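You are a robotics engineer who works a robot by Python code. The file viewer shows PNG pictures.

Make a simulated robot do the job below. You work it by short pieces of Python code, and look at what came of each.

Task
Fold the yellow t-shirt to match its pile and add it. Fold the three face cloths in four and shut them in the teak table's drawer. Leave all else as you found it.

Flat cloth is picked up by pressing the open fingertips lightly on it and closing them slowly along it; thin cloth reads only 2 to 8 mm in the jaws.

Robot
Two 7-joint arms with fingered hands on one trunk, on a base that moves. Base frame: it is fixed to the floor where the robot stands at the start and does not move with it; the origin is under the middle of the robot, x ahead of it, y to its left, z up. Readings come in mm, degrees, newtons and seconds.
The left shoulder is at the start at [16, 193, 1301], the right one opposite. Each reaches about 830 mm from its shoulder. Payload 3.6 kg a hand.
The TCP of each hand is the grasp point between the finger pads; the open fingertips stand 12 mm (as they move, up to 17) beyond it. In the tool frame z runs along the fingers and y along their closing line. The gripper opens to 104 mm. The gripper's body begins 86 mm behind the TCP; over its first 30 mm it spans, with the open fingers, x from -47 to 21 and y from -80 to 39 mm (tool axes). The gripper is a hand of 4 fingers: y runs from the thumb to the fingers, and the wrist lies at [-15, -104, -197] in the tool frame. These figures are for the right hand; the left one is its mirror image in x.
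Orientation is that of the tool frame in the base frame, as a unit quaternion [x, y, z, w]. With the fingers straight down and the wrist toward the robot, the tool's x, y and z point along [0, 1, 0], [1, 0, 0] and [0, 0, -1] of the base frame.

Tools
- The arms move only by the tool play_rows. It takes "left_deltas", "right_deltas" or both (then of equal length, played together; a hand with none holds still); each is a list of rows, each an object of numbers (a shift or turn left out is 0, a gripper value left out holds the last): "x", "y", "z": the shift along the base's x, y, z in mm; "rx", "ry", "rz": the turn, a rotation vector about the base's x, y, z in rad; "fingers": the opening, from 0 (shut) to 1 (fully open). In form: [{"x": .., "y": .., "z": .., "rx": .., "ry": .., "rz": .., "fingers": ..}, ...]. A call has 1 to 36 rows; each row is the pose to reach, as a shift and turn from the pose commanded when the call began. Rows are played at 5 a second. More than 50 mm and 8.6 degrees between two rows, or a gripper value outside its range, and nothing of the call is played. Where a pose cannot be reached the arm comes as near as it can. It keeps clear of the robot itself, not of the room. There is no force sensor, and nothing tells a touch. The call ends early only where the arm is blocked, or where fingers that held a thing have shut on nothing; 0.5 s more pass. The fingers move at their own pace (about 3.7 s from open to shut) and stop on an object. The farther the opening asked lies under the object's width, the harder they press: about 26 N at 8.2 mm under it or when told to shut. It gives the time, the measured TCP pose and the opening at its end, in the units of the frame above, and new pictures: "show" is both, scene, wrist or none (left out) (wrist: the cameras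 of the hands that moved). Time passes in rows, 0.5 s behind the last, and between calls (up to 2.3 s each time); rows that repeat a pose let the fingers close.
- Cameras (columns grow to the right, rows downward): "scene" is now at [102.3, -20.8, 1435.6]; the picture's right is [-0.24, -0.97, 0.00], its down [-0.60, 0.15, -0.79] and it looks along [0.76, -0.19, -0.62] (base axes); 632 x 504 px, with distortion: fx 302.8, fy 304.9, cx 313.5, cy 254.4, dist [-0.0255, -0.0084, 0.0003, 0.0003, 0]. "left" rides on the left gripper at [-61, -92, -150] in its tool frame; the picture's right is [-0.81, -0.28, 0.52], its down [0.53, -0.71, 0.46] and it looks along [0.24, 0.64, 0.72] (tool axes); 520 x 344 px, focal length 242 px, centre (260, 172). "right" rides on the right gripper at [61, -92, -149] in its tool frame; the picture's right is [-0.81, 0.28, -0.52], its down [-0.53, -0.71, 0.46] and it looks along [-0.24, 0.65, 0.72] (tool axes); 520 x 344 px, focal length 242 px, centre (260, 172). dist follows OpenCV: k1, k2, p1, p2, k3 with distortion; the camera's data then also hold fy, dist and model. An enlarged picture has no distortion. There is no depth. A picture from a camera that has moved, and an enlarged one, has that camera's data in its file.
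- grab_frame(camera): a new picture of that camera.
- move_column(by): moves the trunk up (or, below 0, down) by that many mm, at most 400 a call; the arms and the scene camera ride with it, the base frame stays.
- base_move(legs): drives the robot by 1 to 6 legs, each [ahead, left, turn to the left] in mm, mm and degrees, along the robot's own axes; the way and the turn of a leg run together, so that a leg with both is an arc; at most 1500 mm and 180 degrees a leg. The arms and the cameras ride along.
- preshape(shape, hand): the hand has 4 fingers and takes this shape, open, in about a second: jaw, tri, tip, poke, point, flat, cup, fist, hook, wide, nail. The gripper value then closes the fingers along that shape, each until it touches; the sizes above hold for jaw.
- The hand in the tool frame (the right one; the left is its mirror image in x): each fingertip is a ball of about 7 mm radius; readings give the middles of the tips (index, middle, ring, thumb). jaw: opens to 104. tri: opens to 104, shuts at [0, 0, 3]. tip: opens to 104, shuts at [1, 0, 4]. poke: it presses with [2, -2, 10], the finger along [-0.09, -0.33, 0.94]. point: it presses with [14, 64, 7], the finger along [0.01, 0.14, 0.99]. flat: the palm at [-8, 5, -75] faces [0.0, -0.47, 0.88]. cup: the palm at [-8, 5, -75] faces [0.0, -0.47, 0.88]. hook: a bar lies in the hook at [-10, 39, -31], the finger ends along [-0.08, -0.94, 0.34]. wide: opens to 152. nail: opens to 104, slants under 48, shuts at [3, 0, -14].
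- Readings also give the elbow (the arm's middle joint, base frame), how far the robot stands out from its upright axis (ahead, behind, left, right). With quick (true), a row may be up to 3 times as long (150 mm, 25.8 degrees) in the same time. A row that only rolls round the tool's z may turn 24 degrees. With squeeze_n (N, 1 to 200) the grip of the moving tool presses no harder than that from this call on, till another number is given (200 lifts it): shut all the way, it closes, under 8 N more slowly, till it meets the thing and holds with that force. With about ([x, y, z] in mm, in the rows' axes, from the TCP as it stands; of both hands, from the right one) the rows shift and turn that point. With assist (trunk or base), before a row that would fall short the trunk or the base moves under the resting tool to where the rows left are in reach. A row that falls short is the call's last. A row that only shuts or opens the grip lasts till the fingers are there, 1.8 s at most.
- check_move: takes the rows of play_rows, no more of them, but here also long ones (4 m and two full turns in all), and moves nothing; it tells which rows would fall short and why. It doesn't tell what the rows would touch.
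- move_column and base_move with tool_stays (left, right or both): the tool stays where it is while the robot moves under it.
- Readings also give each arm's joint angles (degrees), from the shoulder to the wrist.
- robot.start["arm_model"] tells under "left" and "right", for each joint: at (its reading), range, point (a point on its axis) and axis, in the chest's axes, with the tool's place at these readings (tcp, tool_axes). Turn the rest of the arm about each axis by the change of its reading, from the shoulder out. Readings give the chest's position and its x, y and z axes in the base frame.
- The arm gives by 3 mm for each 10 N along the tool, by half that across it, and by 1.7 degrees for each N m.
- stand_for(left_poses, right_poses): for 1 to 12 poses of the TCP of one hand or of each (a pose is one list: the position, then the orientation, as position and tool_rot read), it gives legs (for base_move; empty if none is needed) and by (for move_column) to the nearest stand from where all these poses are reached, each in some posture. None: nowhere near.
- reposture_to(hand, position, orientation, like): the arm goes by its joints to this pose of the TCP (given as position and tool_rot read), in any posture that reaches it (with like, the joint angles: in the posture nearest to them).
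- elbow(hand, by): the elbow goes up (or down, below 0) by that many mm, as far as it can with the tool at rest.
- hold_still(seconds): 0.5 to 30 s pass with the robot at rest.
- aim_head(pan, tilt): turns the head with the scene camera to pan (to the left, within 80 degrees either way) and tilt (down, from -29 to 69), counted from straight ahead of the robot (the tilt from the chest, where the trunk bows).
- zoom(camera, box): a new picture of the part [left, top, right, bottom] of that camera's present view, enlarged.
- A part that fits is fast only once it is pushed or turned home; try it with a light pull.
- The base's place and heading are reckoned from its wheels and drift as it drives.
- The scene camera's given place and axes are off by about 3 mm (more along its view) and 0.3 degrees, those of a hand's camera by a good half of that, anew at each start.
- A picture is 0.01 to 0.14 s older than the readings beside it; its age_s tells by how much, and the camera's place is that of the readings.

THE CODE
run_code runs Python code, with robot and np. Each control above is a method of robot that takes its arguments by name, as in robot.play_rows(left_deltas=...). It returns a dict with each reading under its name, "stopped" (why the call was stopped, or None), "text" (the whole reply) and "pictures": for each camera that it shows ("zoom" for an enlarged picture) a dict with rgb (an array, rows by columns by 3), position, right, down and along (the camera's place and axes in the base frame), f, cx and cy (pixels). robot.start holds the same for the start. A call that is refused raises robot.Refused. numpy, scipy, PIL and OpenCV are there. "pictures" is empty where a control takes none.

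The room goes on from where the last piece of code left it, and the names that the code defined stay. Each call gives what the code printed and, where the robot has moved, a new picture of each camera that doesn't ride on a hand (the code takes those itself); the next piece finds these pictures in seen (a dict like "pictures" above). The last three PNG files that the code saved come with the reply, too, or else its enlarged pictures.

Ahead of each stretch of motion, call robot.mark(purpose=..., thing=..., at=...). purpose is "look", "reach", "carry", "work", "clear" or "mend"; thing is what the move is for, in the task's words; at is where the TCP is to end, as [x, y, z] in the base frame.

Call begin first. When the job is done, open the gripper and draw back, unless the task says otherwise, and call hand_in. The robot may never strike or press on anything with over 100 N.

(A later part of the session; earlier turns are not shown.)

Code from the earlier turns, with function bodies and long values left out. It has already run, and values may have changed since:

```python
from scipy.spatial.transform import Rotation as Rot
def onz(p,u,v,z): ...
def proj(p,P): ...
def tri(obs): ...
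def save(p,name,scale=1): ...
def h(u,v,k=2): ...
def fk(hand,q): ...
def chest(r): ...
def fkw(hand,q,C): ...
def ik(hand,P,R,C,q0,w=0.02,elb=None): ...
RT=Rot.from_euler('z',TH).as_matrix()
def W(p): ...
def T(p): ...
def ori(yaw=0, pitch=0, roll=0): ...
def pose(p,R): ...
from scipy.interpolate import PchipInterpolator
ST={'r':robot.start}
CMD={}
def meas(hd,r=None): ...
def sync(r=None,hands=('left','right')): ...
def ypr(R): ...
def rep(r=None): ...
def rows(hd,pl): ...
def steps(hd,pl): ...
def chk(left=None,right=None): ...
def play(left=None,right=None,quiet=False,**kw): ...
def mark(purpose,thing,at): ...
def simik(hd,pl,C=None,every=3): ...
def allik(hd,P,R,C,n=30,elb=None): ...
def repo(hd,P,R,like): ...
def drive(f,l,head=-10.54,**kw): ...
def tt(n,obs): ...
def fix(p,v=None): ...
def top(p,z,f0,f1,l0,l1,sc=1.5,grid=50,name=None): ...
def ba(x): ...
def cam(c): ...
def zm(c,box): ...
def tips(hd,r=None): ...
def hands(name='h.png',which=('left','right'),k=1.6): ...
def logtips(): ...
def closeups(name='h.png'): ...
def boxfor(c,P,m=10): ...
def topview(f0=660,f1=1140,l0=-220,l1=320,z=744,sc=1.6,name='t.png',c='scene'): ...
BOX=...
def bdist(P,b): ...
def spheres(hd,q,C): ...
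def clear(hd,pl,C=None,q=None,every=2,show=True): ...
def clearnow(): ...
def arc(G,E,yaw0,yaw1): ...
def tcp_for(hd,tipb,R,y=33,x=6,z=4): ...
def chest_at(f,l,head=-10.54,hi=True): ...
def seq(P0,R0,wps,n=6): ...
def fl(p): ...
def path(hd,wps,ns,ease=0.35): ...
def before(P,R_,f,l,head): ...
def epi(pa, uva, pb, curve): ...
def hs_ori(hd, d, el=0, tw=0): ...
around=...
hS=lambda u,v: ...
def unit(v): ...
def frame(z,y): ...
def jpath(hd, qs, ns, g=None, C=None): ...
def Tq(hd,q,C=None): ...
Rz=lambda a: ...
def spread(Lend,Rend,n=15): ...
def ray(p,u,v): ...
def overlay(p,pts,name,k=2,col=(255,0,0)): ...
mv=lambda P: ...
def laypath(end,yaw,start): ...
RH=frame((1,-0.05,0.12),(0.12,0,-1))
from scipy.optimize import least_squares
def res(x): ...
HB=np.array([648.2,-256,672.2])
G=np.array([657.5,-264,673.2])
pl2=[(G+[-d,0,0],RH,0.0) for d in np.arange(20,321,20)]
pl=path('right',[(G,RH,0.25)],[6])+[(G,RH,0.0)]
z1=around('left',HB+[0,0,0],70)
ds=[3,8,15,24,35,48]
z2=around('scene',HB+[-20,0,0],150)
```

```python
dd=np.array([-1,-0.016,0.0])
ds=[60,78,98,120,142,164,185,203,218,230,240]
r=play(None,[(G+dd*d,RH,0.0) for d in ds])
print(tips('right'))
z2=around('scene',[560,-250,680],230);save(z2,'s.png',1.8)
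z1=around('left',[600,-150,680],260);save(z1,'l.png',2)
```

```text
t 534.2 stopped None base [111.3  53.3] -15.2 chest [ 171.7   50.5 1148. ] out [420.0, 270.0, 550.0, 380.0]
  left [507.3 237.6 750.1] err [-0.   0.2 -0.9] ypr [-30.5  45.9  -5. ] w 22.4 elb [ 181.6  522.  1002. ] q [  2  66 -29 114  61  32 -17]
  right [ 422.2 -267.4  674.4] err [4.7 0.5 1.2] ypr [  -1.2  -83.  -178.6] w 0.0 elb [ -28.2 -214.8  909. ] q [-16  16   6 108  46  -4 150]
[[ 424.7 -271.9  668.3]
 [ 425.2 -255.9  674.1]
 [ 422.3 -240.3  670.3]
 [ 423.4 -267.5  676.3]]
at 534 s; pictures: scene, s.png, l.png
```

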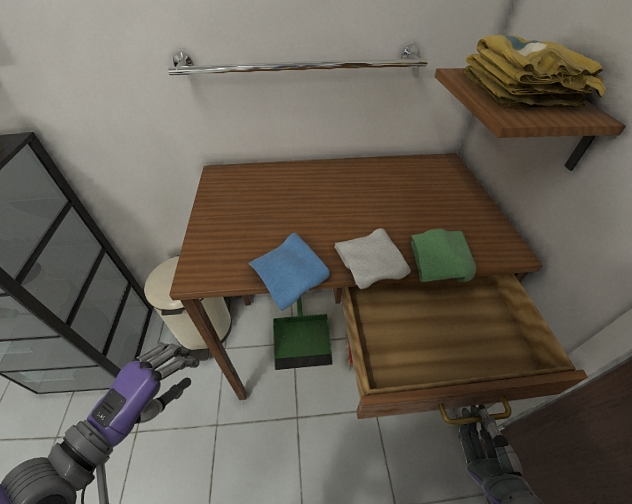

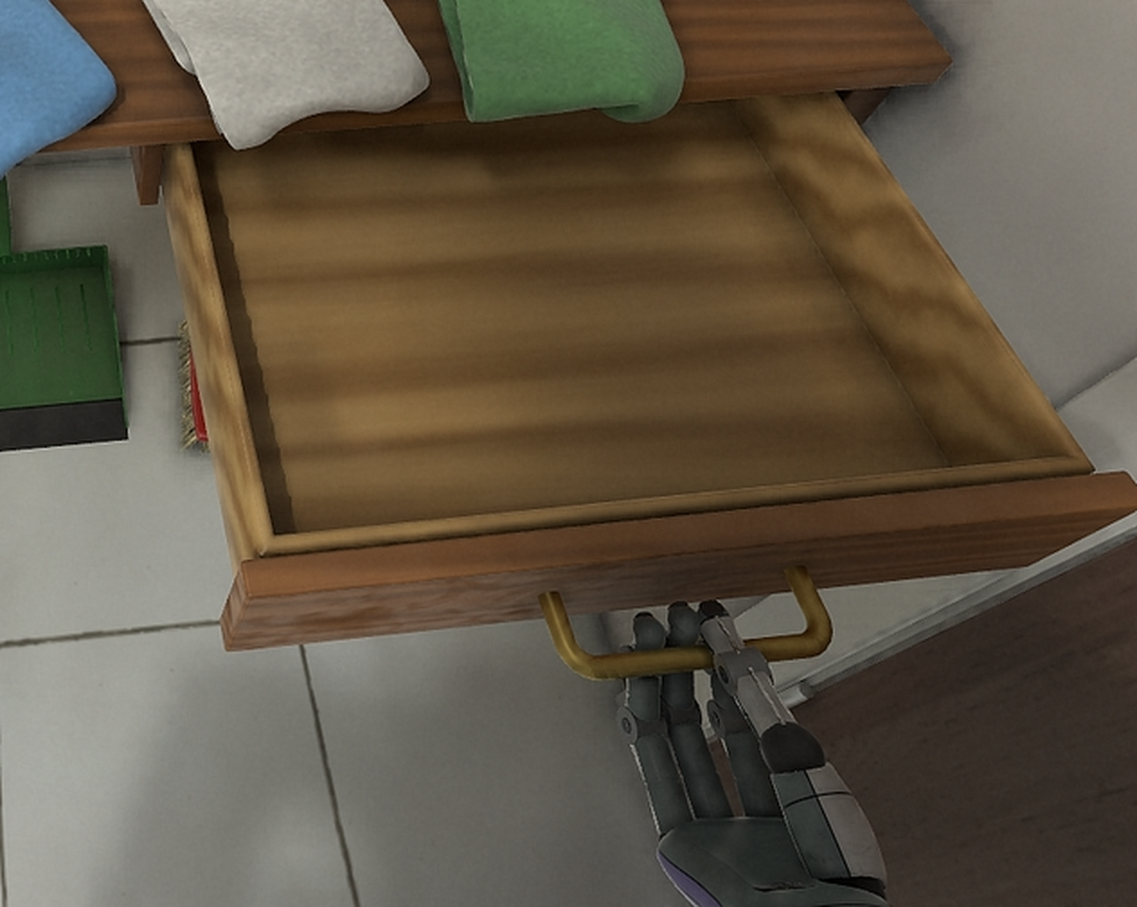

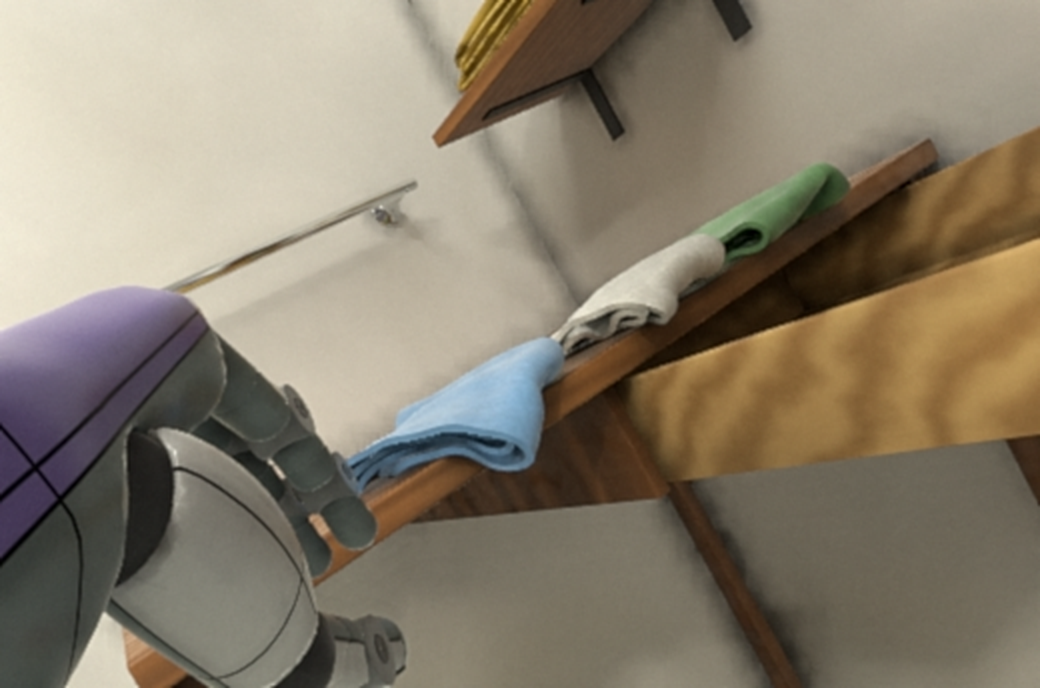

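```python
zs=z2;zl=z1
def onp(q,u,v,ax,val):
    rr=RT.T@np.array(ray(q,u,v));c=T(q['position']);return (c+rr*(val-c[ax])/rr[ax]).round(1)
k=1.8
for z in (705,710,714,718):
    print(z,[onp(zs,u/k,v/k,2,z) for u,v in [(243,562),(1122,472),(258,553),(1093,470),(1072,456),(275,535),(191,143),(168,143),(836,93)]])
print('front bottom',[onp(zs,u/k,v/k,0,445.5) for u,v in [(224,650),(243,593),(1137,508)]])
zb=zm('left',boxfor('left',[[700,-430,720],[850,-430,640],[600,-60,630],[700,-60,720]],4));save(zb,'l.png',2)
zr=cam('right');save(zr,'r.png',2)
```

```text
705 [array([458.4, -54.5, 705. ]), array([ 463.3, -470. ,  705. ]), array([461.6, -61.9, 705. ]), array([ 465.3, -457.2,  705. ]), array([ 472.4, -451.8,  705. ]), array([468.6, -71.1, 705. ]), array([686.5, -68.3, 705. ]), array([687.6, -55.1, 705. ]), array([ 690. , -456.6,  705. ])]
710 [array([456.9, -53.6, 710. ]), array([ 461.8, -465.3,  710. ]), array([460.1, -60.9, 710. ]), array([ 463.8, -452.6,  710. ]), array([ 470.8, -447.3,  710. ]), array([467., -70., 710.]), array([682.9, -67.3, 710. ]), array([684. , -54.2, 710. ]), array([ 686.4, -452. ,  710. ])]
714 [array([455.8, -52.9, 714. ]), array([ 460.6, -461.6,  714. ]), array([458.9, -60.2, 714. ]), array([ 462.6, -449. ,  714. ]), array([ 469.5, -443.7,  714. ]), array([465.8, -69.2, 714. ]), array([680.1, -66.5, 714. ]), array([681.2, -53.5, 714. ]), array([ 683.6, -448.4,  714. ])]
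718 [array([454.6, -52.2, 718. ]), array([ 459.4, -457.8,  718. ]), array([457.7, -59.4, 718. ]), array([ 461.4, -445.3,  718. ]), array([ 468.2, -440.1,  718. ]), array([464.5, -68.4, 718. ]), array([677.2, -65.7, 718. ]), array([678.3, -52.8, 718. ]), array([ 680.7, -444.7,  718. ])]
front bottom [array([445.5, -53.5, 612.3]), array([445.5, -51.9, 705.9]), array([ 445.5, -459.4,  711.5])]
at 534 s; pictures: l.png, r.png
```

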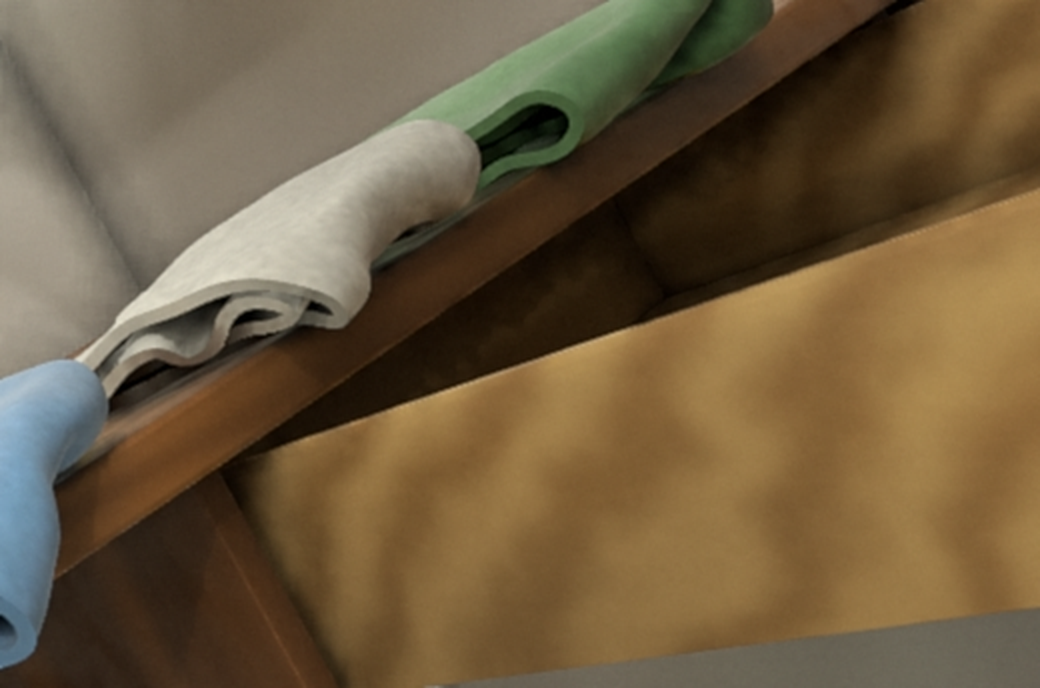

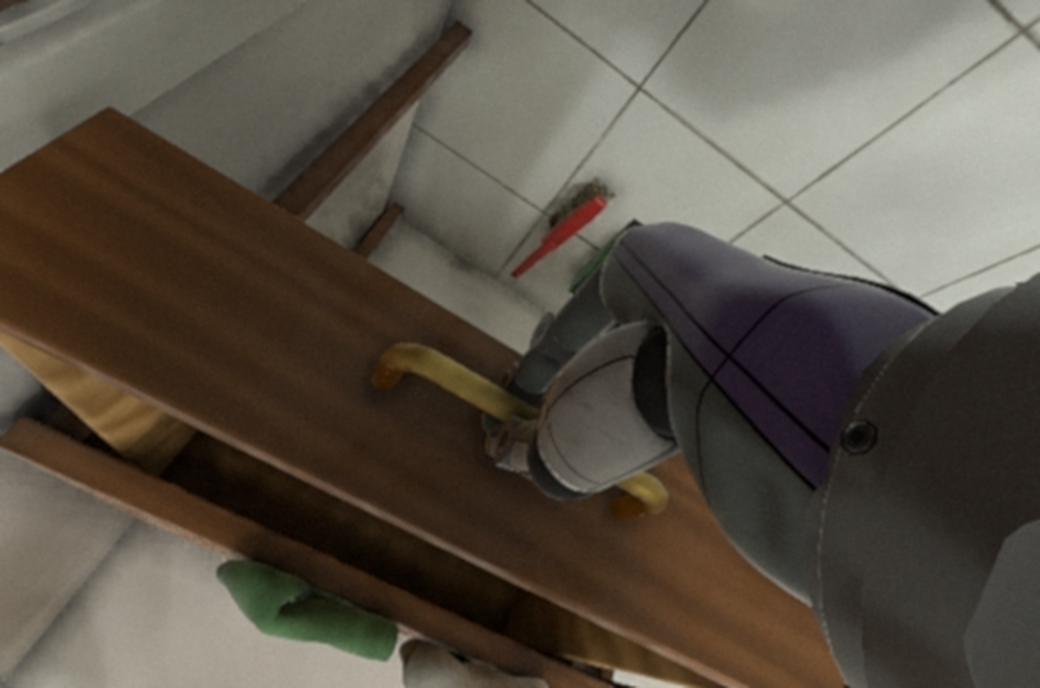

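```python
print('back corner floor',onp(zb,665/2,293/2,1,-440),onp(zb,615/2,200/2,1,-440))
print('floor line',onp(zb,1030/2,172/2,1,-442))
print('left wall top',onp(zb,240/2,460/2,1,-54),onp(zb,1030/2,190/2,1,-56),'bottom',onp(zb,440/2,685/2,1,-54),onp(zb,1030/2,608/2,1,-55))
print('table underside',onp(zb,60/2,575/2,0,679),onp(zb,880/2,12/2,0,682))
for z in (625,635,645): print(z,onp(zs,945/1.8,462/1.8,2,z),onp(zs,745/1.8,120/1.8,2,z))
print(tt('front TR',[(zs,1137/1.8,508/1.8),(zr,-5/2,325/2)]))
print('front BR',onp(zr,108/2,108/2,0,447), 'front top',onp(zr,200/2,425/2,0,446),onp(zr,700/2,648/2,0,444))
print('posts',tt('R',[(zs,797/1.8,572/1.8),(zr,385/2,378/2)]),tt('L',[(zs,550/1.8,597/1.8),(zr,625/2,507/2)]))
```

```text
back corner floor [ 809.3 -440.   641. ] [ 809.5 -440.   690.4]
floor line [ 671.9 -442.   637.8]
left wall top [685.1 -54.  715.9] [492.6 -56.  716. ] bottom [660.1 -54.  634.9] [522.1 -55.  635.2]
table underside [679.   26.3 719.2] [ 682.  -425.2  719.1]
625 [ 500.5 -454.   625. ] [ 730.5 -456.7  625. ]
635 [ 497.2 -446.1  635. ] [ 723.6 -448.8  635. ]
645 [ 494.  -438.2  645. ] [ 716.7 -440.8  645. ]
front TR [ 444.2 -436.   722.2] [10.4 10.4]
[ 444.2 -436.   722.2]
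front BR [ 447.  -464.4  627.2] front top [ 446.  -363.3  716.1] [ 444.  -147.1  708.4]
R [ 442.6 -319.1  670.7] [0.7 0.7]
L [ 441.9 -199.9  669.3] [0.3 0.3]
posts [ 442.6 -319.1  670.7] [ 441.9 -199.9  669.3]
at 534 s; pictures: none, as the robot has not moved
```

```python
mark('work',"teak table's drawer",G+dd*275)
r=play(None,[(G+dd*d,RH,0.0) for d in (247,254,260)])
e=meas('right')[0]-CMD['right'][0]
if e[0]<6.5:
    r=play(None,[(G+dd*d,RH,0.0) for d in (266,271,276)])
print(tips('right'))
zs=around('scene',[540,-250,680],240);save(zs,'s.png',1.8)
```

```text
t 535.1 stopped None base [111.3  53.3] -15.2 chest [ 171.7   50.5 1148. ] out [420.0, 270.0, 550.0, 380.0]
  left [507.3 237.6 750.1] err [-0.   0.2 -0.9] ypr [-30.5  45.9  -5. ] w 22.4 elb [ 181.6  522.  1002. ] q [  2  66 -29 114  61  32 -17]
  right [ 402.2 -267.6  674.4] err [4.7 0.5 1.2] ypr [  -1.2  -82.9 -178.5] w 0.0 elb [ -39.7 -224.   923. ] q [-19  18   4 109  48   0 150]
t 536.1 stopped None base [111.3  53.3] -15.2 chest [ 171.8   50.5 1148. ] out [420.0, 270.0, 550.0, 380.0]
  left [507.4 237.6 750.1] err [ 0.1  0.2 -0.9] ypr [-30.5  45.9  -5. ] w 22.4 elb [ 181.6  522.  1002. ] q [  2  66 -29 114  61  32 -17]
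  right [ 386.2 -267.9  674.3] err [4.7 0.5 1.1] ypr [  -2.1  -82.9 -179.4] w 0.0 elb [ -48.1 -233.7  935. ] q [-22  20   3 109  48   4 150]
[[ 388.7 -272.4  668.2]
 [ 389.2 -256.4  674. ]
 [ 388.1 -241.1  669.9]
 [ 386.5 -268.3  676.8]]
at 536 s; pictures: scene, s.png
```

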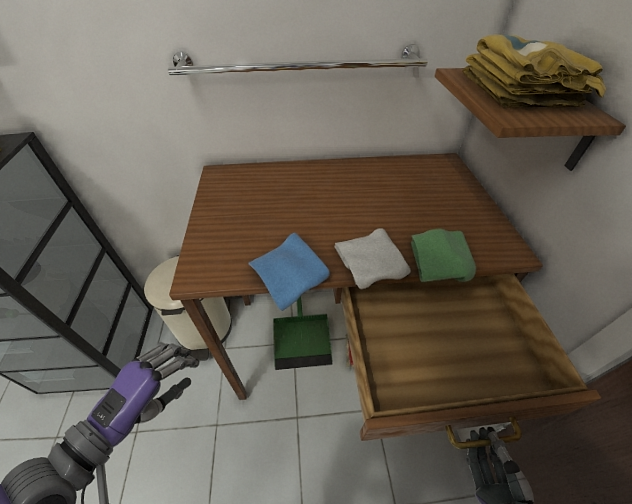

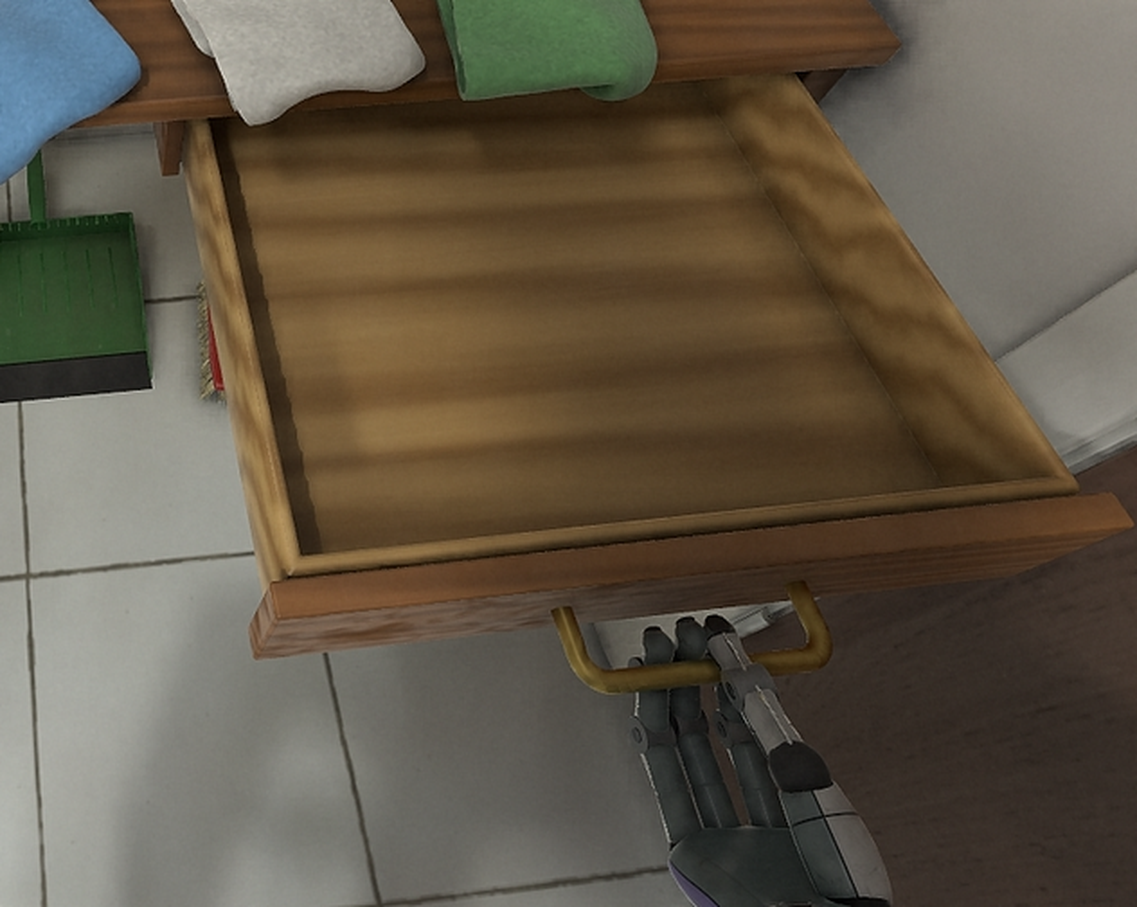

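```python
q=topview(400,860,-480,180,755,1.8,'t.png')
zg=around('scene',[700,-280,750],95);save(zg,'g.png',1.7)
zgl=around('left',[690,-250,750],90);save(zgl,'gl.png',2)
zgr=around('right',[670,-280,750],90)
```

```text
(p, z, f0, f1, l0, l1, sc=1.5, grid=50, name=None)
at 536 s; pictures: t.png, g.png, gl.png
```

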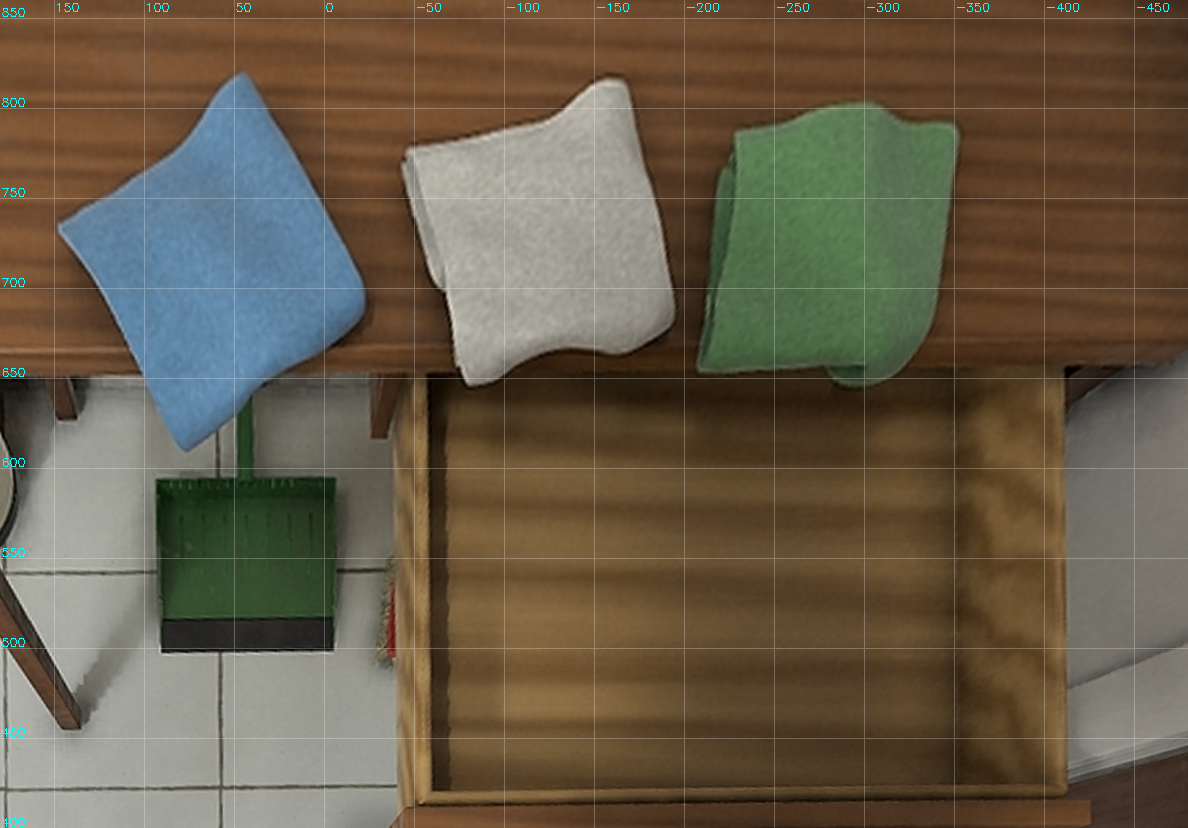

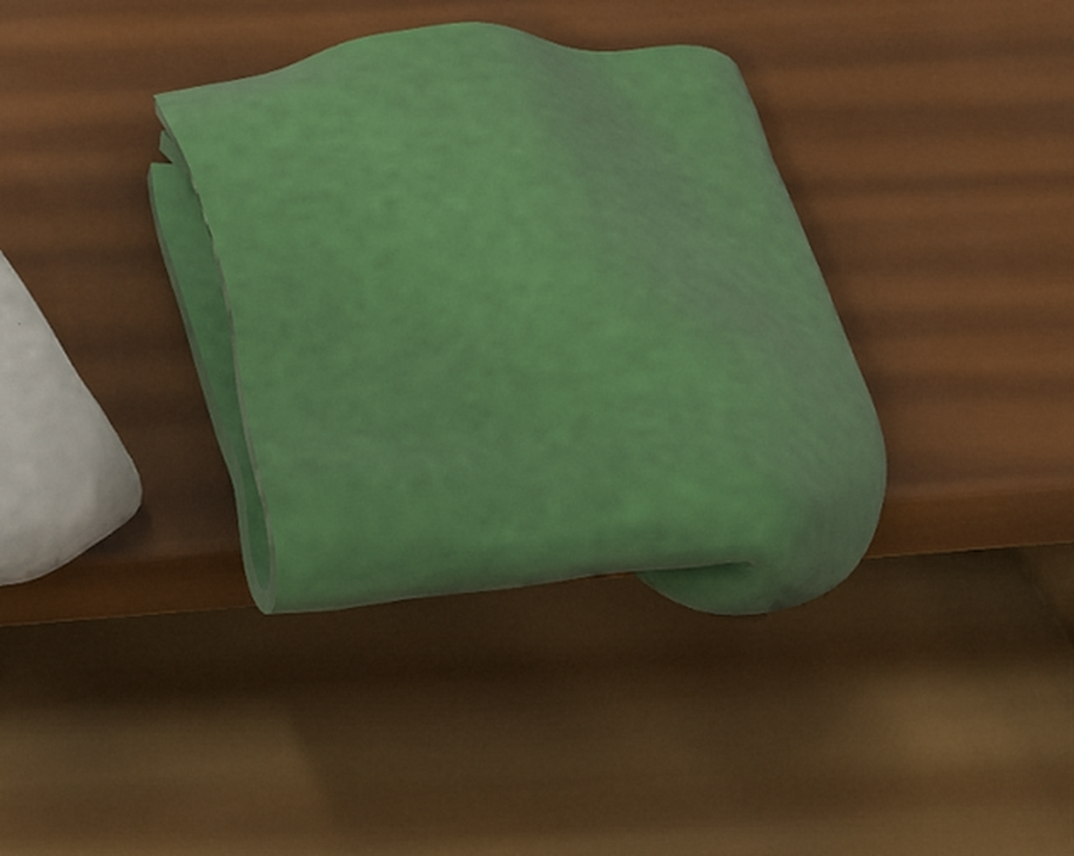

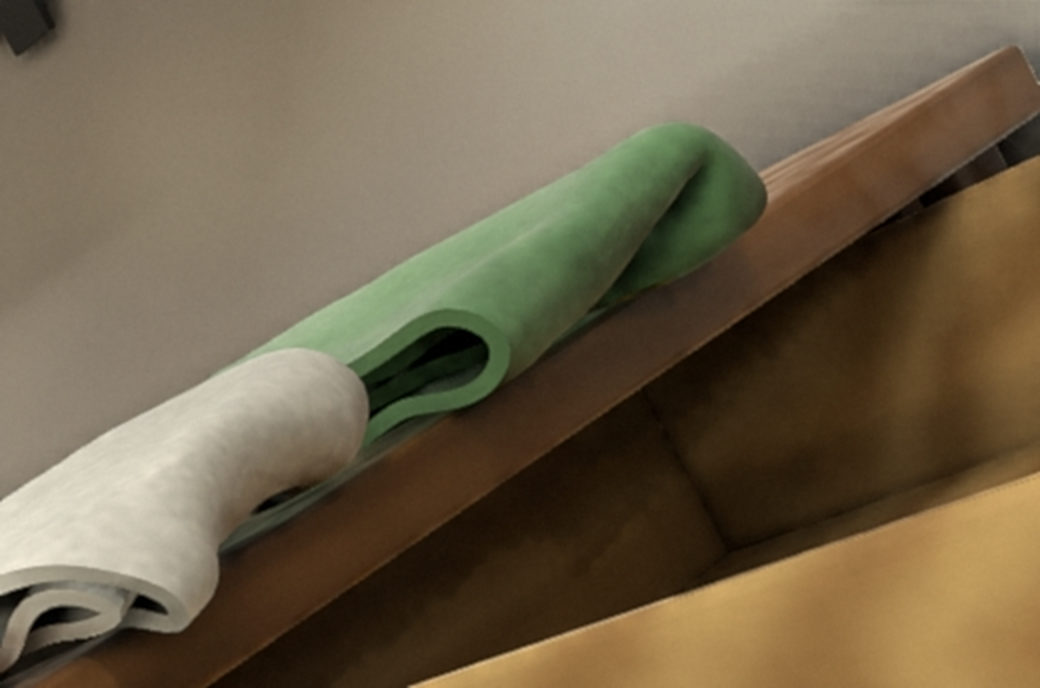

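```python
print(tt('crease',[(zg,750/1.7,565/1.7),(zgl,712/2,150/2)]))
print(tt('loop',[(zg,268/1.7,610/1.7),(zgl,508/2,352/2)]))
print(tt('nose R',[(zg,770/1.7,612/1.7),(zgl,766/2,195/2)]))
BOX['dfront']=([405,-466,626],[433,-50,717]);BOX['dbar']=([368,-326,665],[407,-192,677])
BOX['dL']=([430,-68,632],[680,-53,716]);BOX['dR']=([430,-455,632],[680,-441,716]);BOX['dfloor']=([430,-445,630],[680,-60,642])
C=chest(ST['r'])
Pg=np.array([676,-290,758.]);Rg=ori(-3,50)
for seed in ([10,15,0,100,-30,-40,30],[10,20,-10,100,30,-40,-30],[10,25,0,100,0,-40,0],[10,30,-20,100,-60,-40,60]):
    for P,R_ in ((Pg+[-45,0,8],Rg),(np.array([555,-370,664]),ori(-3,29))):
        q,e,pts=ik('right',W(P),RT@R_,C,np.array(seed,float));print(q.round(),round(e,1),T(pts[3]).round())
```

```text
crease [ 648.  -294.4  764.5] [0.7 0.7]
[ 648.  -294.4  764.5]
loop [ 657.2 -212.4  748.9] [0.2 0.2]
[ 657.2 -212.4  748.9]
nose R [ 648.4 -304.7  748.4] [1.1 1.1]
[ 648.4 -304.7  748.4]
[ 17.  24.   3. 100. -18.  -0.  42.] 0.0 [ 127. -267.  854.]
[11. 44. -5. 90. -7. -3. 50.] 0.0 [ 109. -353.  914.]
[ 17.  24.   3. 100.  42.  -0. -18.] 0.0 [ 127. -267.  854.]
[ 11.  39.   0.  90.  54.  -5. -15.] 0.0 [ 105. -336.  901.]
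[ 17.  24.   3. 100.  12.  -0.  12.] 0.0 [ 127. -267.  854.]
[11. 42. -3. 90. 23. -3. 19.] 0.0 [ 107. -347.  910.]
[ 17.  24.   3. 100. -48.  -0.  72.] 0.0 [ 127. -268.  854.]
[ 11.  46.  -7.  90. -37.  -4.  83.] 0.0 [ 111. -359.  920.]
at 536 s; pictures: none, as the robot has not moved
```

```python
Pg=np.array([673,-288,758.]);Rg=ori(-3,50);Pgp=Pg+[-52,0,8]
P0=CMD['right'][0]+[4,0,0.5]
R1=Rot.from_rotvec(np.radians(-90)*unit([1,0,-0.25])).as_matrix()
# orientation by slerp through a half-way frame (thumb to the left, fingers to the right)
Rm=frame((1,-0.08,-0.28),(0.15,-1,0.1))
Rq=frame((1,-0.06,0.0),(0.0,-0.45,-1))
wps=[(P0+[-36,0,2],RH,0.34),(P0+[-42,-3,62],Rq,0.4),([395,-285,800],Rm,0.45),(Pgp,Rg,0.5)]
c0=list(CMD['right']);CMD['right']=[P0,RH,0.30]
pl=path('right',wps,[3,4,9,13]);CMD['right']=c0
pl=[(c0[0],RH,0.30)]+pl
t=chk(None,pl);clear('right',pl,every=1);simik('right',pl)
for i,(p_,R_,g) in enumerate(pl[:14]):
    w=g*52+7.5
    tp=[p_+R_@np.array(v) for v in ([6,w,3],[-11,w,4],[-28,w,0],[0,-w,2],[-11,w+12,-25],[-28,w+12,-25])]
    print(i,p_.round(),[round(min(bdist(x,BOX['dbar']),bdist(x,BOX['dfront']))-8) for x in tp])
```

```text
right rows 30 max step (np.float64(21.4), np.float64(8.5))
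right hand would fall short: row 9, 10, 11, 12, 13, 14, 15, 16, 17, 18, 19, 20, 21, 22, 23, 24, 25, 26, 27, 28, 29, 30 (row 9: the arm would meet the robot's body; short by 6.0 mm and 5.0 degrees; another posture of the arm reaches the last pose; with assist the robot looks for a place from which the rows are in reach)
right ikerr 16.2 q [ 16  39 -11 102 -84 -16 120] elb [ 126. -331.  892.] {'dfront': (30, 'wrist', 28), 'dbar': (19, 'knuckle', 0), 'dfloor': (68, 'knuckle', 0)}
0 [-22.  20.   3. 109.  49.   4. 151.] 0.0 elb [ -49.1 -234.9  937.6]
3 [-27.  23.   1. 109.  49.  11. 153.] 0.0 elb [ -62.3 -248.8  960.9]
6 [-30.  -1.  15. 123.  33.  -8. 138.] 0.0 elb [ -84.5 -126.8  960.9]
9 [-29. -15.  19. 131.  15. -11. 126.] 0.0 elb [-68.  -53.4 959.5]
12 [-26. -21.  19. 132. -25.  -7. 136.] 0.1 elb [-46.5 -22.1 950.4]
15 [-21. -21.  18. 132. -86.  -8. 170.] 10.4 elb [-29.1 -23.1 931.1]
18 [-20.  19.  -4. 126. -90. -47. 170.] 7.2 elb [ -43.2 -225.7  927.4]
21 [-12.  25.  -4. 119. -93. -42. 161.] 0.0 elb [  -5.5 -260.9  909.4]
24 [ -1.  31.  -5. 112. -92. -33. 147.] 0.0 elb [  45.2 -289.8  892.7]
27 [ 10.  35.  -8. 105. -89. -23. 132.] 0.0 elb [  97.2 -314.3  887. ]
29 [ 16.  39. -11. 102. -84. -16. 120.] 0.0 elb [ 126.5 -330.8  891.7]
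0 [ 382. -268.  673.] [6, 6, 7, 11, 22, 22]
1 [ 373. -268.  674.] [6, 6, 6, 13, 25, 24]
2 [ 358. -268.  675.] [7, 6, 7, 17, 34, 33]
3 [ 350. -268.  676.] [11, 10, 12, 23, 40, 39]
4 [ 347. -269.  684.] [9, 8, 12, 31, 40, 40]
5 [ 345. -269.  701.] [11, 9, 12, 47, 38, 37]
6 [ 344. -270.  721.] [21, 16, 16, 59, 40, 39]
7 [ 344. -271.  736.] [34, 27, 24, 66, 45, 42]
8 [ 344. -273.  746.] [45, 36, 30, 70, 50, 46]
9 [ 347. -274.  756.] [52, 45, 37, 73, 57, 50]
10 [ 351. -276.  766.] [55, 49, 45, 76, 64, 55]
11 [ 357. -278.  775.] [59, 50, 49, 78, 73, 62]
12 [ 363. -280.  783.] [64, 52, 48, 79, 75, 69]
13 [ 371. -282.  790.] [69, 56, 49, 78, 77, 70]
at 536 s; pictures: scene
```

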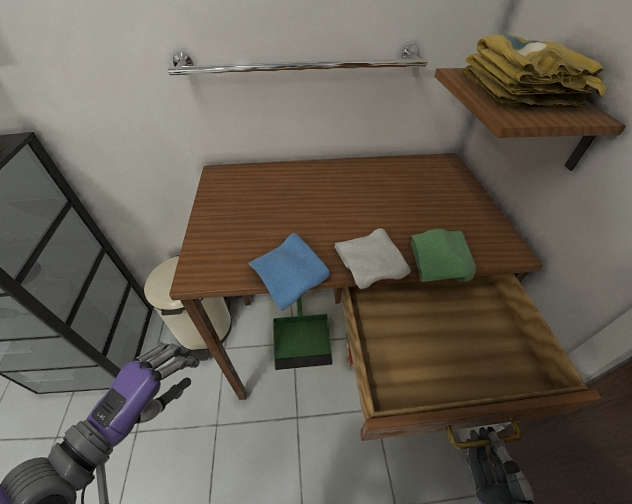

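```python
def jp2(hd,q0,pose0,qs,ns,gs,C):
    Q=np.array([q0]+list(qs),float);t=np.concatenate([[0],np.cumsum(ns)]);QQ=PchipInterpolator(t,Q)(np.arange(0,t[-1]+1));n=t[-1]
    out=[(T(fkw(hd,q,C)[0]),RT.T@fkw(hd,q,C)[1]) for q in QQ]
    dp=pose0[0]-out[0][0];dR=Rot.from_matrix(pose0[1]@out[0][1].T).as_rotvec();Gs=np.interp(np.arange(n+1),t,[pose0[2]]+list(gs))
    return [(out[i][0]+dp*(1-i/n),Rot.from_rotvec(dR*(1-i/n)).as_matrix()@out[i][1],float(Gs[i])) for i in range(1,n+1)]
def IK(hd,P,R_,seed):
    q,e,pts=ik(hd,W(P),RT@R_,C,np.array(seed,float));return q
qn=np.array(ST['r']['right_joint angles'],float)
Pa=P0+[-40,0,6]
qa=IK('right',Pa,RH,qn)
qb=IK('right',[350,-300,745],frame((1,-0.12,0.0),(0.0,-0.5,-1)),qa+[0,8,0,0,-10,0,-15])
qc=IK('right',[420,-355,815],frame((1,-0.2,-0.25),(0.1,-1,0.2)),[-15,28,0,120,10,-10,90])
qd=IK('right',Pgp,Rg,[10,26,0,105,-10,-8,35])
print(qa.round(),qb.round(),qc.round(),qd.round())
head=[(c0[0],RH,0.30),(P0+[-12,0,0],RH,0.31),(P0+[-28,0,1],RH,0.32),(Pa,RH,0.33)]
pl=head+jp2('right',qa,head[-1],[qb,qc,qd],[5,10,12],[0.36,0.42,0.5],C)
t=chk(None,pl);clear('right',pl,every=1);simik('right',pl)
for i,(p_,R_,g) in enumerate(pl):
    w=g*52+7.5
    tp=[p_+R_@np.array(v) for v in ([6,w,3],[-11,w,4],[-28,w,0],[0,-w,2],[-11,w+12,-25],[-28,w+12,-25])]
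    print(i,p_.round(),[round(min(bdist(x,BOX['dbar']),bdist(x,BOX['dfront']))-8) for x in tp])
```

```text
[-29.  23.   1. 110.  48.  11. 153.] [-27.  -8.  21. 128.  22. -15. 139.] [ -5. -21.  31. 124.  54.   7.  19.] [ 15.  23.   3. 102. -11.   0.  34.]
right rows 31 max step (np.float64(24.6), np.float64(12.4))
right hand would fall short: row 11, 12, 13, 14, 15, 16, 17, 18, 19, 20, 21, 22, 23, 24, 25, 26, 27, 28, 29, 30, 31 (row 11: the arm would meet the robot's body; short by 7.0 mm and 6.0 degrees; another posture of the arm reaches the last pose; with assist the robot looks for a place from which the rows are in reach)
right ikerr 0.2 q [ 15  24   3 102  27   0  -4] elb [ 117. -265.  855.] {'dfront': (34, 'wrist', 30), 'dbar': (19, 'knuckle', 0), 'dfloor': (68, 'knuckle', 0)}
0 [-22.  20.   3. 109.  49.   4. 151.] 0.0 elb [ -49.1 -234.9  937.6]
3 [-29.  24.   1. 110.  49.  11. 153.] 0.0 elb [ -65.6 -249.2  965.6]
6 [-28.  -1.  16. 124.  33. -10. 141.] 0.0 elb [ -76.1 -127.7  949.1]
9 [-27. -10.  23. 128.  21. -14. 134.] 0.0 elb [-66.3 -78.9 946.7]
12 [-22. -13.  25. 127.   5.  -6. 120.] 0.0 elb [-47.8 -65.2 930.2]
15 [-12. -21.  31. 126.   3.   2.  85.] 0.2 elb [  1.6 -30.9 901.1]
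18 [ -5. -21.  31. 124.  54.   7.  19.] 0.0 elb [ 29.4 -33.1 882.3]
21 [  0. -17.  28. 121.  52.   7.  17.] 0.0 elb [ 50.6 -53.1 864.1]
24 [  5.  -7.  22. 116.  46.   7.  12.] 0.0 elb [  68.5 -105.8  845. ]
27 [ 10.   7.  13. 109.  37.   5.   5.] 0.0 elb [  90.6 -182.6  838.4]
30 [ 15.  24.   3. 102.  27.   0.  -4.] 0.0 elb [ 117.  -264.9  854.9]
0 [ 382. -268.  673.] [6, 6, 7, 11, 22, 22]
1 [ 374. -268.  674.] [6, 6, 7, 12, 25, 24]
2 [ 358. -268.  675.] [7, 6, 7, 17, 34, 33]
3 [ 346. -268.  680.] [11, 10, 13, 28, 41, 40]
4 [ 358. -263.  699.] [-3, -5, -2, 40, 23, 22]
5 [ 364. -268.  717.] [9, 6, 3, 41, 17, 16]
6 [ 362. -279.  732.] [24, 19, 14, 49, 23, 20]
7 [ 356. -291.  741.] [36, 29, 23, 59, 35, 30]
8 [ 350. -300.  745.] [42, 34, 28, 65, 44, 39]
9 [ 348. -306.  748.] [47, 38, 31, 68, 49, 43]
10 [ 353. -309.  756.] [48, 43, 35, 69, 51, 44]
11 [ 360. -313.  765.] [47, 39, 39, 70, 57, 46]
12 [ 370. -317.  776.] [52, 40, 35, 72, 61, 55]
13 [ 379. -322.  786.] [62, 47, 37, 73, 64, 56]
14 [ 388. -330.  795.] [73, 57, 44, 75, 72, 60]
15 [ 396. -338.  802.] [84, 67, 53, 76, 81, 69]
16 [ 403. -346.  808.] [92, 76, 61, 78, 90, 76]
17 [ 411. -352.  812.] [98, 82, 67, 79, 95, 82]
18 [ 420. -355.  815.] [102, 86, 71, 82, 98, 83]
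19 [ 432. -355.  818.] [105, 89, 74, 85, 99, 83]
20 [ 447. -353.  820.] [110, 93, 78, 89, 102, 86]
21 [ 465. -349.  823.] [117, 101, 85, 95, 106, 91]
22 [ 485. -344.  825.] [128, 113, 96, 103, 114, 98]
23 [ 507. -336.  827.] [143, 128, 113, 114, 126, 111]
24 [ 529. -327.  828.] [159, 146, 132, 125, 143, 128]
25 [ 551. -316.  826.] [176, 165, 152, 137, 160, 148]
26 [ 572. -304.  822.] [192, 183, 171, 147, 178, 167]
27 [ 590. -294.  814.] [204, 197, 187, 155, 193, 185]
28 [ 604. -286.  802.] [213, 208, 200, 160, 205, 199]
29 [ 615. -283.  785.] [216, 214, 209, 162, 211, 208]
30 [ 621. -288.  766.] [216, 216, 213, 161, 213, 213]
at 536 s; pictures: scene
```

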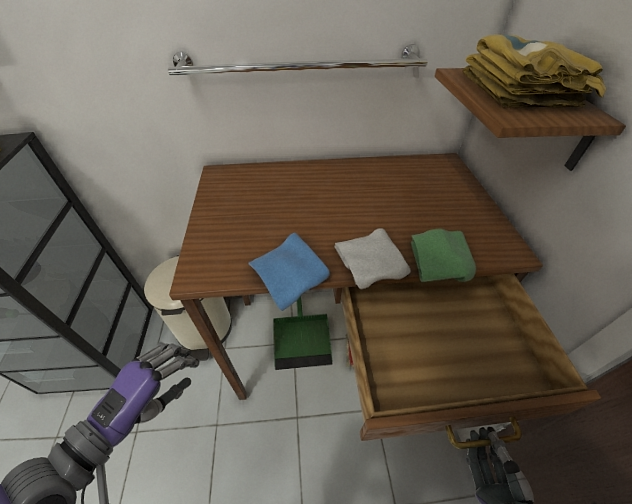

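```python
qb=np.array([-30,24,1,121,44,9,146.]);qc=np.array([-12,24,2,121,20,3,92.]);qd=np.array([14.6,23,3,102,-11,0,34.]);qd=IK('right',Pgp,Rg,qd)
pl=head+jp2('right',qa,head[-1],[qb,qc,qd],[5,11,13],[0.36,0.42,0.5],C)
t=chk(None,pl);clear('right',pl,every=1);simik('right',pl)
def tipclear(pl):
  for i,(p_,R_,g) in enumerate(pl):
    w=g*52+7.5
    tp=[p_+R_@np.array(v) for v in ([6,w,3],[-11,w,4],[-28,w,0],[0,-w,2],[-11,w+12,-25],[-28,w+12,-25])]
    print(i,p_.round(),[round(min(bdist(x,BOX['dbar']),bdist(x,BOX['dfront']),bdist(x,BOX['dR']))-8) for x in tp])
tipclear(pl)
```

```text
right rows 33 max step (np.float64(24.1), np.float64(9.0))
right hand would fall short: row 33 (row 33: joint 5, 7 at its end (1 is at the shoulder); short by 5.0 mm and 60.0 degrees; another posture of the arm reaches the last pose; with assist the robot looks for a place from which the rows are in reach)
right ikerr 0.0 q [ 15  23   3 102 -39   0  62] elb [ 117. -265.  855.] {'dfront': (-13, 'knuckle', 14), 'dbar': (4, 'knuckle', 11), 'dfloor': (64, 'knuckle', 13)}
0 [-22.  20.   3. 109.  49.   4. 151.] 0.0 elb [ -49.1 -234.9  937.6]
3 [-29.  24.   1. 110.  49.  11. 153.] 0.0 elb [ -65.6 -249.2  965.6]
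6 [-30.  24.   1. 118.  46.  10. 150.] 0.0 elb [ -69.  -250.6  971.3]
9 [-30.  24.   1. 121.  41.   8. 145.] 0.0 elb [ -68.5 -250.3  970.5]
12 [-26.  23.   2. 121.  33.   6. 135.] 0.0 elb [ -58.5 -249.7  956.4]
15 [-20.  23.   2. 121.  21.   5. 122.] 0.0 elb [ -38.8 -250.5  934.2]
18 [-14.  23.   2. 121.   9.   3. 110.] 0.0 elb [ -14.7 -252.6  912.7]
21 [ -8.  23.   3. 120.  -2.   2.  99.] 0.0 elb [   8.5 -255.   896.3]
24 [ -2.  23.   3. 117. -12.   2.  89.] 0.0 elb [  34.2 -257.5  881.7]
27 [  4.  23.   3. 112. -22.   1.  79.] 0.0 elb [  63.  -260.2  869.2]
30 [ 11.  23.   3. 106. -32.   0.  69.] 0.0 elb [  94.6 -262.9  859.5]
32 [ 15.  23.   3. 102. -39.   0.  62.] 0.0 elb [ 117.1 -264.6  854.8]
0 [ 382. -268.  673.] [6, 6, 7, 11, 22, 22]
1 [ 374. -268.  674.] [6, 6, 7, 12, 25, 24]
2 [ 358. -268.  675.] [7, 6, 7, 17, 34, 33]
3 [ 346. -268.  680.] [11, 10, 13, 28, 41, 40]
4 [ 354. -257.  697.] [-1, -2, 2, 40, 26, 26]
5 [ 364. -245.  716.] [6, 6, 6, 42, 14, 14]
6 [ 372. -234.  733.] [16, 16, 20, 47, 10, 10]
7 [ 379. -226.  745.] [9, 9, 14, 54, 17, 17]
8 [ 381. -220.  750.] [9, 9, 13, 57, 21, 19]
9 [ 382. -216.  750.] [7, 7, 12, 57, 20, 18]
10 [ 387. -212.  752.] [6, 4, 8, 57, 22, 18]
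11 [ 394. -207.  755.] [8, 3, 1, 58, 16, 19]
12 [ 403. -202.  760.] [14, 7, -2, 59, 5, 9]
13 [ 414. -197.  765.] [21, 12, 2, 62, -3, -3]
14 [ 425. -193.  770.] [31, 19, 6, 65, 5, -7]
15 [ 437. -188.  775.] [43, 30, 14, 68, 14, 1]
16 [ 449. -185.  781.] [58, 44, 28, 70, 28, 14]
17 [ 461. -182.  786.] [73, 59, 43, 73, 46, 31]
18 [ 473. -180.  792.] [87, 74, 58, 77, 63, 49]
19 [ 483. -179.  797.] [101, 88, 73, 81, 80, 66]
20 [ 493. -179.  800.] [113, 100, 86, 85, 94, 81]
21 [ 503. -181.  802.] [123, 111, 98, 88, 108, 95]
22 [ 513. -184.  802.] [133, 122, 110, 90, 119, 108]
23 [ 523. -189.  800.] [141, 131, 120, 93, 130, 120]
24 [ 533. -196.  797.] [148, 140, 131, 96, 140, 131]
25 [ 544. -204.  793.] [156, 149, 141, 101, 149, 141]
26 [ 554. -213.  788.] [163, 158, 151, 107, 158, 151]
27 [ 565. -223.  784.] [171, 167, 161, 114, 167, 161]
28 [ 576. -235.  779.] [179, 176, 171, 122, 176, 171]
29 [ 587. -247.  775.] [188, 183, 166, 131, 185, 170]
30 [ 599. -260.  771.] [189, 172, 156, 141, 180, 164]
31 [ 610. -274.  768.] [177, 161, 146, 151, 173, 158]
32 [ 621. -288.  766.] [166, 151, 137, 148, 166, 152]
at 536 s; pictures: scene
```

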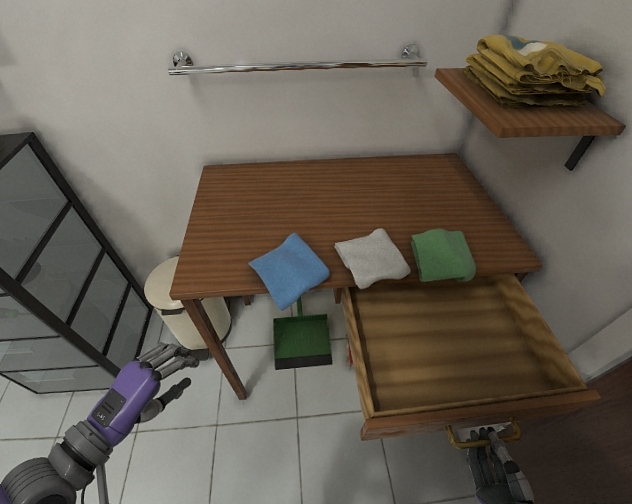

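```python
def ikfix(hd,P,R_,seed,q3=None):
    # exact IK with joint 3 held (fixes the elbow's swivel)
    seed=np.array(seed,float)
    def f(x):
        q=np.insert(x,2,seed[2] if q3 is None else q3);p_,Rr,pts=fkw(hd,q,C)
        return np.r_[T(p_)-P,200*Rot.from_matrix((RT.T@Rr)@R_.T).as_rotvec()]
    so=least_squares(f,np.delete(seed,2));q=np.insert(so.x,2,seed[2] if q3 is None else q3)
    return q,np.abs(so.fun).max(),T(fkw(hd,q,C)[2][3])
for yaw in (-20,-12,10,18):
    for q3 in (10,0,-12):
        o=[]
        for P,pit in ((Pg,50),(np.array([555,-370,664.]),29)):
            best=None
            for s5 in (-90,90):
                q,e,el=ikfix('right',P,ori(yaw,pit),[15,25,q3,100,s5,20,24-s5])
                if q[5]>0 and e<1: best=(q,el)
            o.append((best[0].round().astype(int).tolist(),int(best[1][1])) if best else None)
        print(yaw,q3,o)
```

```text
-20 10 [None, ([12, 21, 10, 97, 177, 18, -151], -252)]
-20 0 [([26, 11, 0, 95, 114, 17, -102], -203), ([11, 32, 0, 97, 154, 21, -117], -300)]
-20 -12 [([27, 23, -12, 95, 112, 28, -89], -258), ([13, 43, -12, 97, 141, 28, -92], -346)]
-12 10 [([26, 7, 10, 94, -147, 5, 155], -183), ([11, 25, 10, 94, -153, 13, 181], -275)]
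-12 0 [([25, 17, 0, 94, 120, 9, -103], -231), ([10, 36, 0, 94, 166, 12, -127], -320)]
-12 -12 [([27, 28, -12, 94, 110, 20, -82], -283), ([12, 47, -12, 94, 137, 18, -87], -361)]
10 10 [([29, 20, 10, 85, -72, 26, 90], -253), ([15, 34, 10, 83, -76, 27, 103], -319)]
10 0 [([28, 28, 0, 85, -51, 17, 78], -292), ([14, 43, 0, 83, -57, 19, 94], -352)]
10 -12 [([30, 38, -12, 85, -4, 12, 41], -331), ([15, 52, -12, 83, -18, 12, 64], -382)]
18 10 [([32, 23, 10, 79, -67, 36, 87], -271), ([19, 36, 10, 77, -70, 37, 95], -328)]
18 0 [([32, 31, 0, 79, -50, 29, 78], -304), ([18, 44, 0, 77, -54, 30, 87], -356)]
18 -12 [([33, 39, -12, 79, -23, 23, 61], -339), ([19, 52, -12, 77, -30, 24, 73], -383)]
at 536 s; pictures: none, as the robot has not moved
```

```python
def posik(hd,P,q):
    q=np.array(q,float)
    def f(x):
        qq=q.copy();qq[[0,1,3]]=x;return T(fkw(hd,qq,C)[0])-P
    so=least_squares(f,q[[0,1,3]]);q[[0,1,3]]=so.x;return q
Pg=np.array([673,-288,758.]);Rg=ori(11,50);Pgp=Pg+[-50,-6,8]
qd,e,el=ikfix('right',Pgp,Rg,[18,30,1,92,-55,18,80]);print(qd.round(),e,el)
qb=posik('right',np.array([343,-268,735.]),[-33,25,1,120,42,14,150])
qc=posik('right',np.array([400,-275,812.]),[-22,27,1,122,15,17,128])
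qe=posik('right',np.array([530,-290,808.]),[0,29,1,108,-28,19,98])
print(qb.round(),qc.round(),qe.round())
pl=head+jp2('right',qa,head[-1],[qb,qc,qe,qd],[4,8,10,7],[0.35,0.4,0.46,0.5],C)
t=chk(None,pl);clear('right',pl,every=1);simik('right',pl);tipclear(pl[:16])
```

```text
[ 18.  35.   1.  94. -34.  15.  67.] 1.8803802959155291e-10 [ 132.2 -317.7  881.2]
[-36.  48.   1. 114.  42.  14. 150.] [-24.  79.   1. 110.  15.  17. 128.] [ -2.  81.   1. 108. -28.  19.  98.]
right rows 33 max step (np.float64(28.8), np.float64(11.4))
right hand would fall short: row 25, 26, 27, 28, 29, 30, 31, 32, 33 (row 25: joint 3, 5 at its end (1 is at the shoulder); short by 8.0 mm and 127.0 degrees; another posture of the arm reaches the last pose; with assist the robot looks for a place from which the rows are in reach)
right ikerr 0.0 q [ 18  35   0  94 -31  15  65] elb [ 132. -320.  883.] {'wallR': (-13, 'elbow', 24), 'dfront': (-21, 'knuckle', 12), 'dbar': (-2, 'knuckle', 10), 'dfloor': (58, 'knuckle', 12)}
0 [-22.  20.   3. 109.  49.   4. 151.] 0.0 elb [ -49.1 -234.9  937.6]
3 [-29.  24.   1. 110.  49.  11. 153.] 0.0 elb [ -65.6 -249.2  965.6]
6 [-35.  42.   1. 114.  43.  13. 152.] 0.0 elb [ -40.2 -336.8 1015.9]
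9 [-34.  58.   1. 114.  35.  15. 148.] 0.0 elb [  14.6 -394.9 1040.9]
12 [-30.  72.   1. 112.  24.  16. 139.] 0.0 elb [  80.5 -432.8 1064. ]
15 [-24.  79.   1. 110.  14.  17. 129.] 0.0 elb [ 117.5 -445.5 1079.1]
18 [-18.  80.   1. 109.   3.  18. 118.] 0.0 elb [ 129.9 -448.1 1082.2]
21 [-12.  82.  -0. 109.  -8.  18. 105.] 0.0 elb [ 142.  -450.4 1086.8]
24 [ -4.  83.  -1. 108. -18.  18.  95.] 0.0 elb [ 150.6 -451.6 1089.6]
27 [  3.  77.  -0. 106. -25.  18.  85.] 0.0 elb [ 143.3 -445.5 1062.5]
30 [ 12.  54.  -0.  99. -29.  16.  73.] 0.0 elb [ 123.  -393.4  956.7]
32 [ 18.  35.   0.  94. -31.  15.  65.] 0.0 elb [ 132.3 -320.2  882.9]
0 [ 382. -268.  673.] [6, 6, 7, 11, 22, 22]
1 [ 374. -268.  674.] [6, 6, 7, 12, 25, 24]
2 [ 358. -268.  675.] [7, 6, 7, 17, 34, 33]
3 [ 346. -268.  680.] [11, 10, 13, 28, 41, 40]
4 [ 343. -269.  691.] [10, 11, 16, 39, 40, 42]
5 [ 344. -265.  702.] [9, 12, 19, 48, 39, 42]
6 [ 346. -259.  711.] [9, 11, 19, 55, 36, 41]
7 [ 352. -254.  717.] [11, 10, 17, 53, 29, 36]
8 [ 361. -251.  723.] [16, 11, 12, 49, 18, 26]
9 [ 372. -248.  729.] [11, 16, 9, 45, 8, 12]
10 [ 385. -245.  736.] [-4, 6, 13, 43, 13, 4]
11 [ 398. -243.  742.] [0, -8, 5, 42, 0, 12]
12 [ 410. -242.  748.] [9, -4, -8, 42, -7, -8]
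13 [ 422. -242.  754.] [20, 4, -8, 44, 4, -8]
14 [ 431. -243.  759.] [33, 16, 0, 46, 20, 4]
15 [ 439. -244.  762.] [43, 27, 12, 47, 35, 20]
at 536 s; pictures: scene
```

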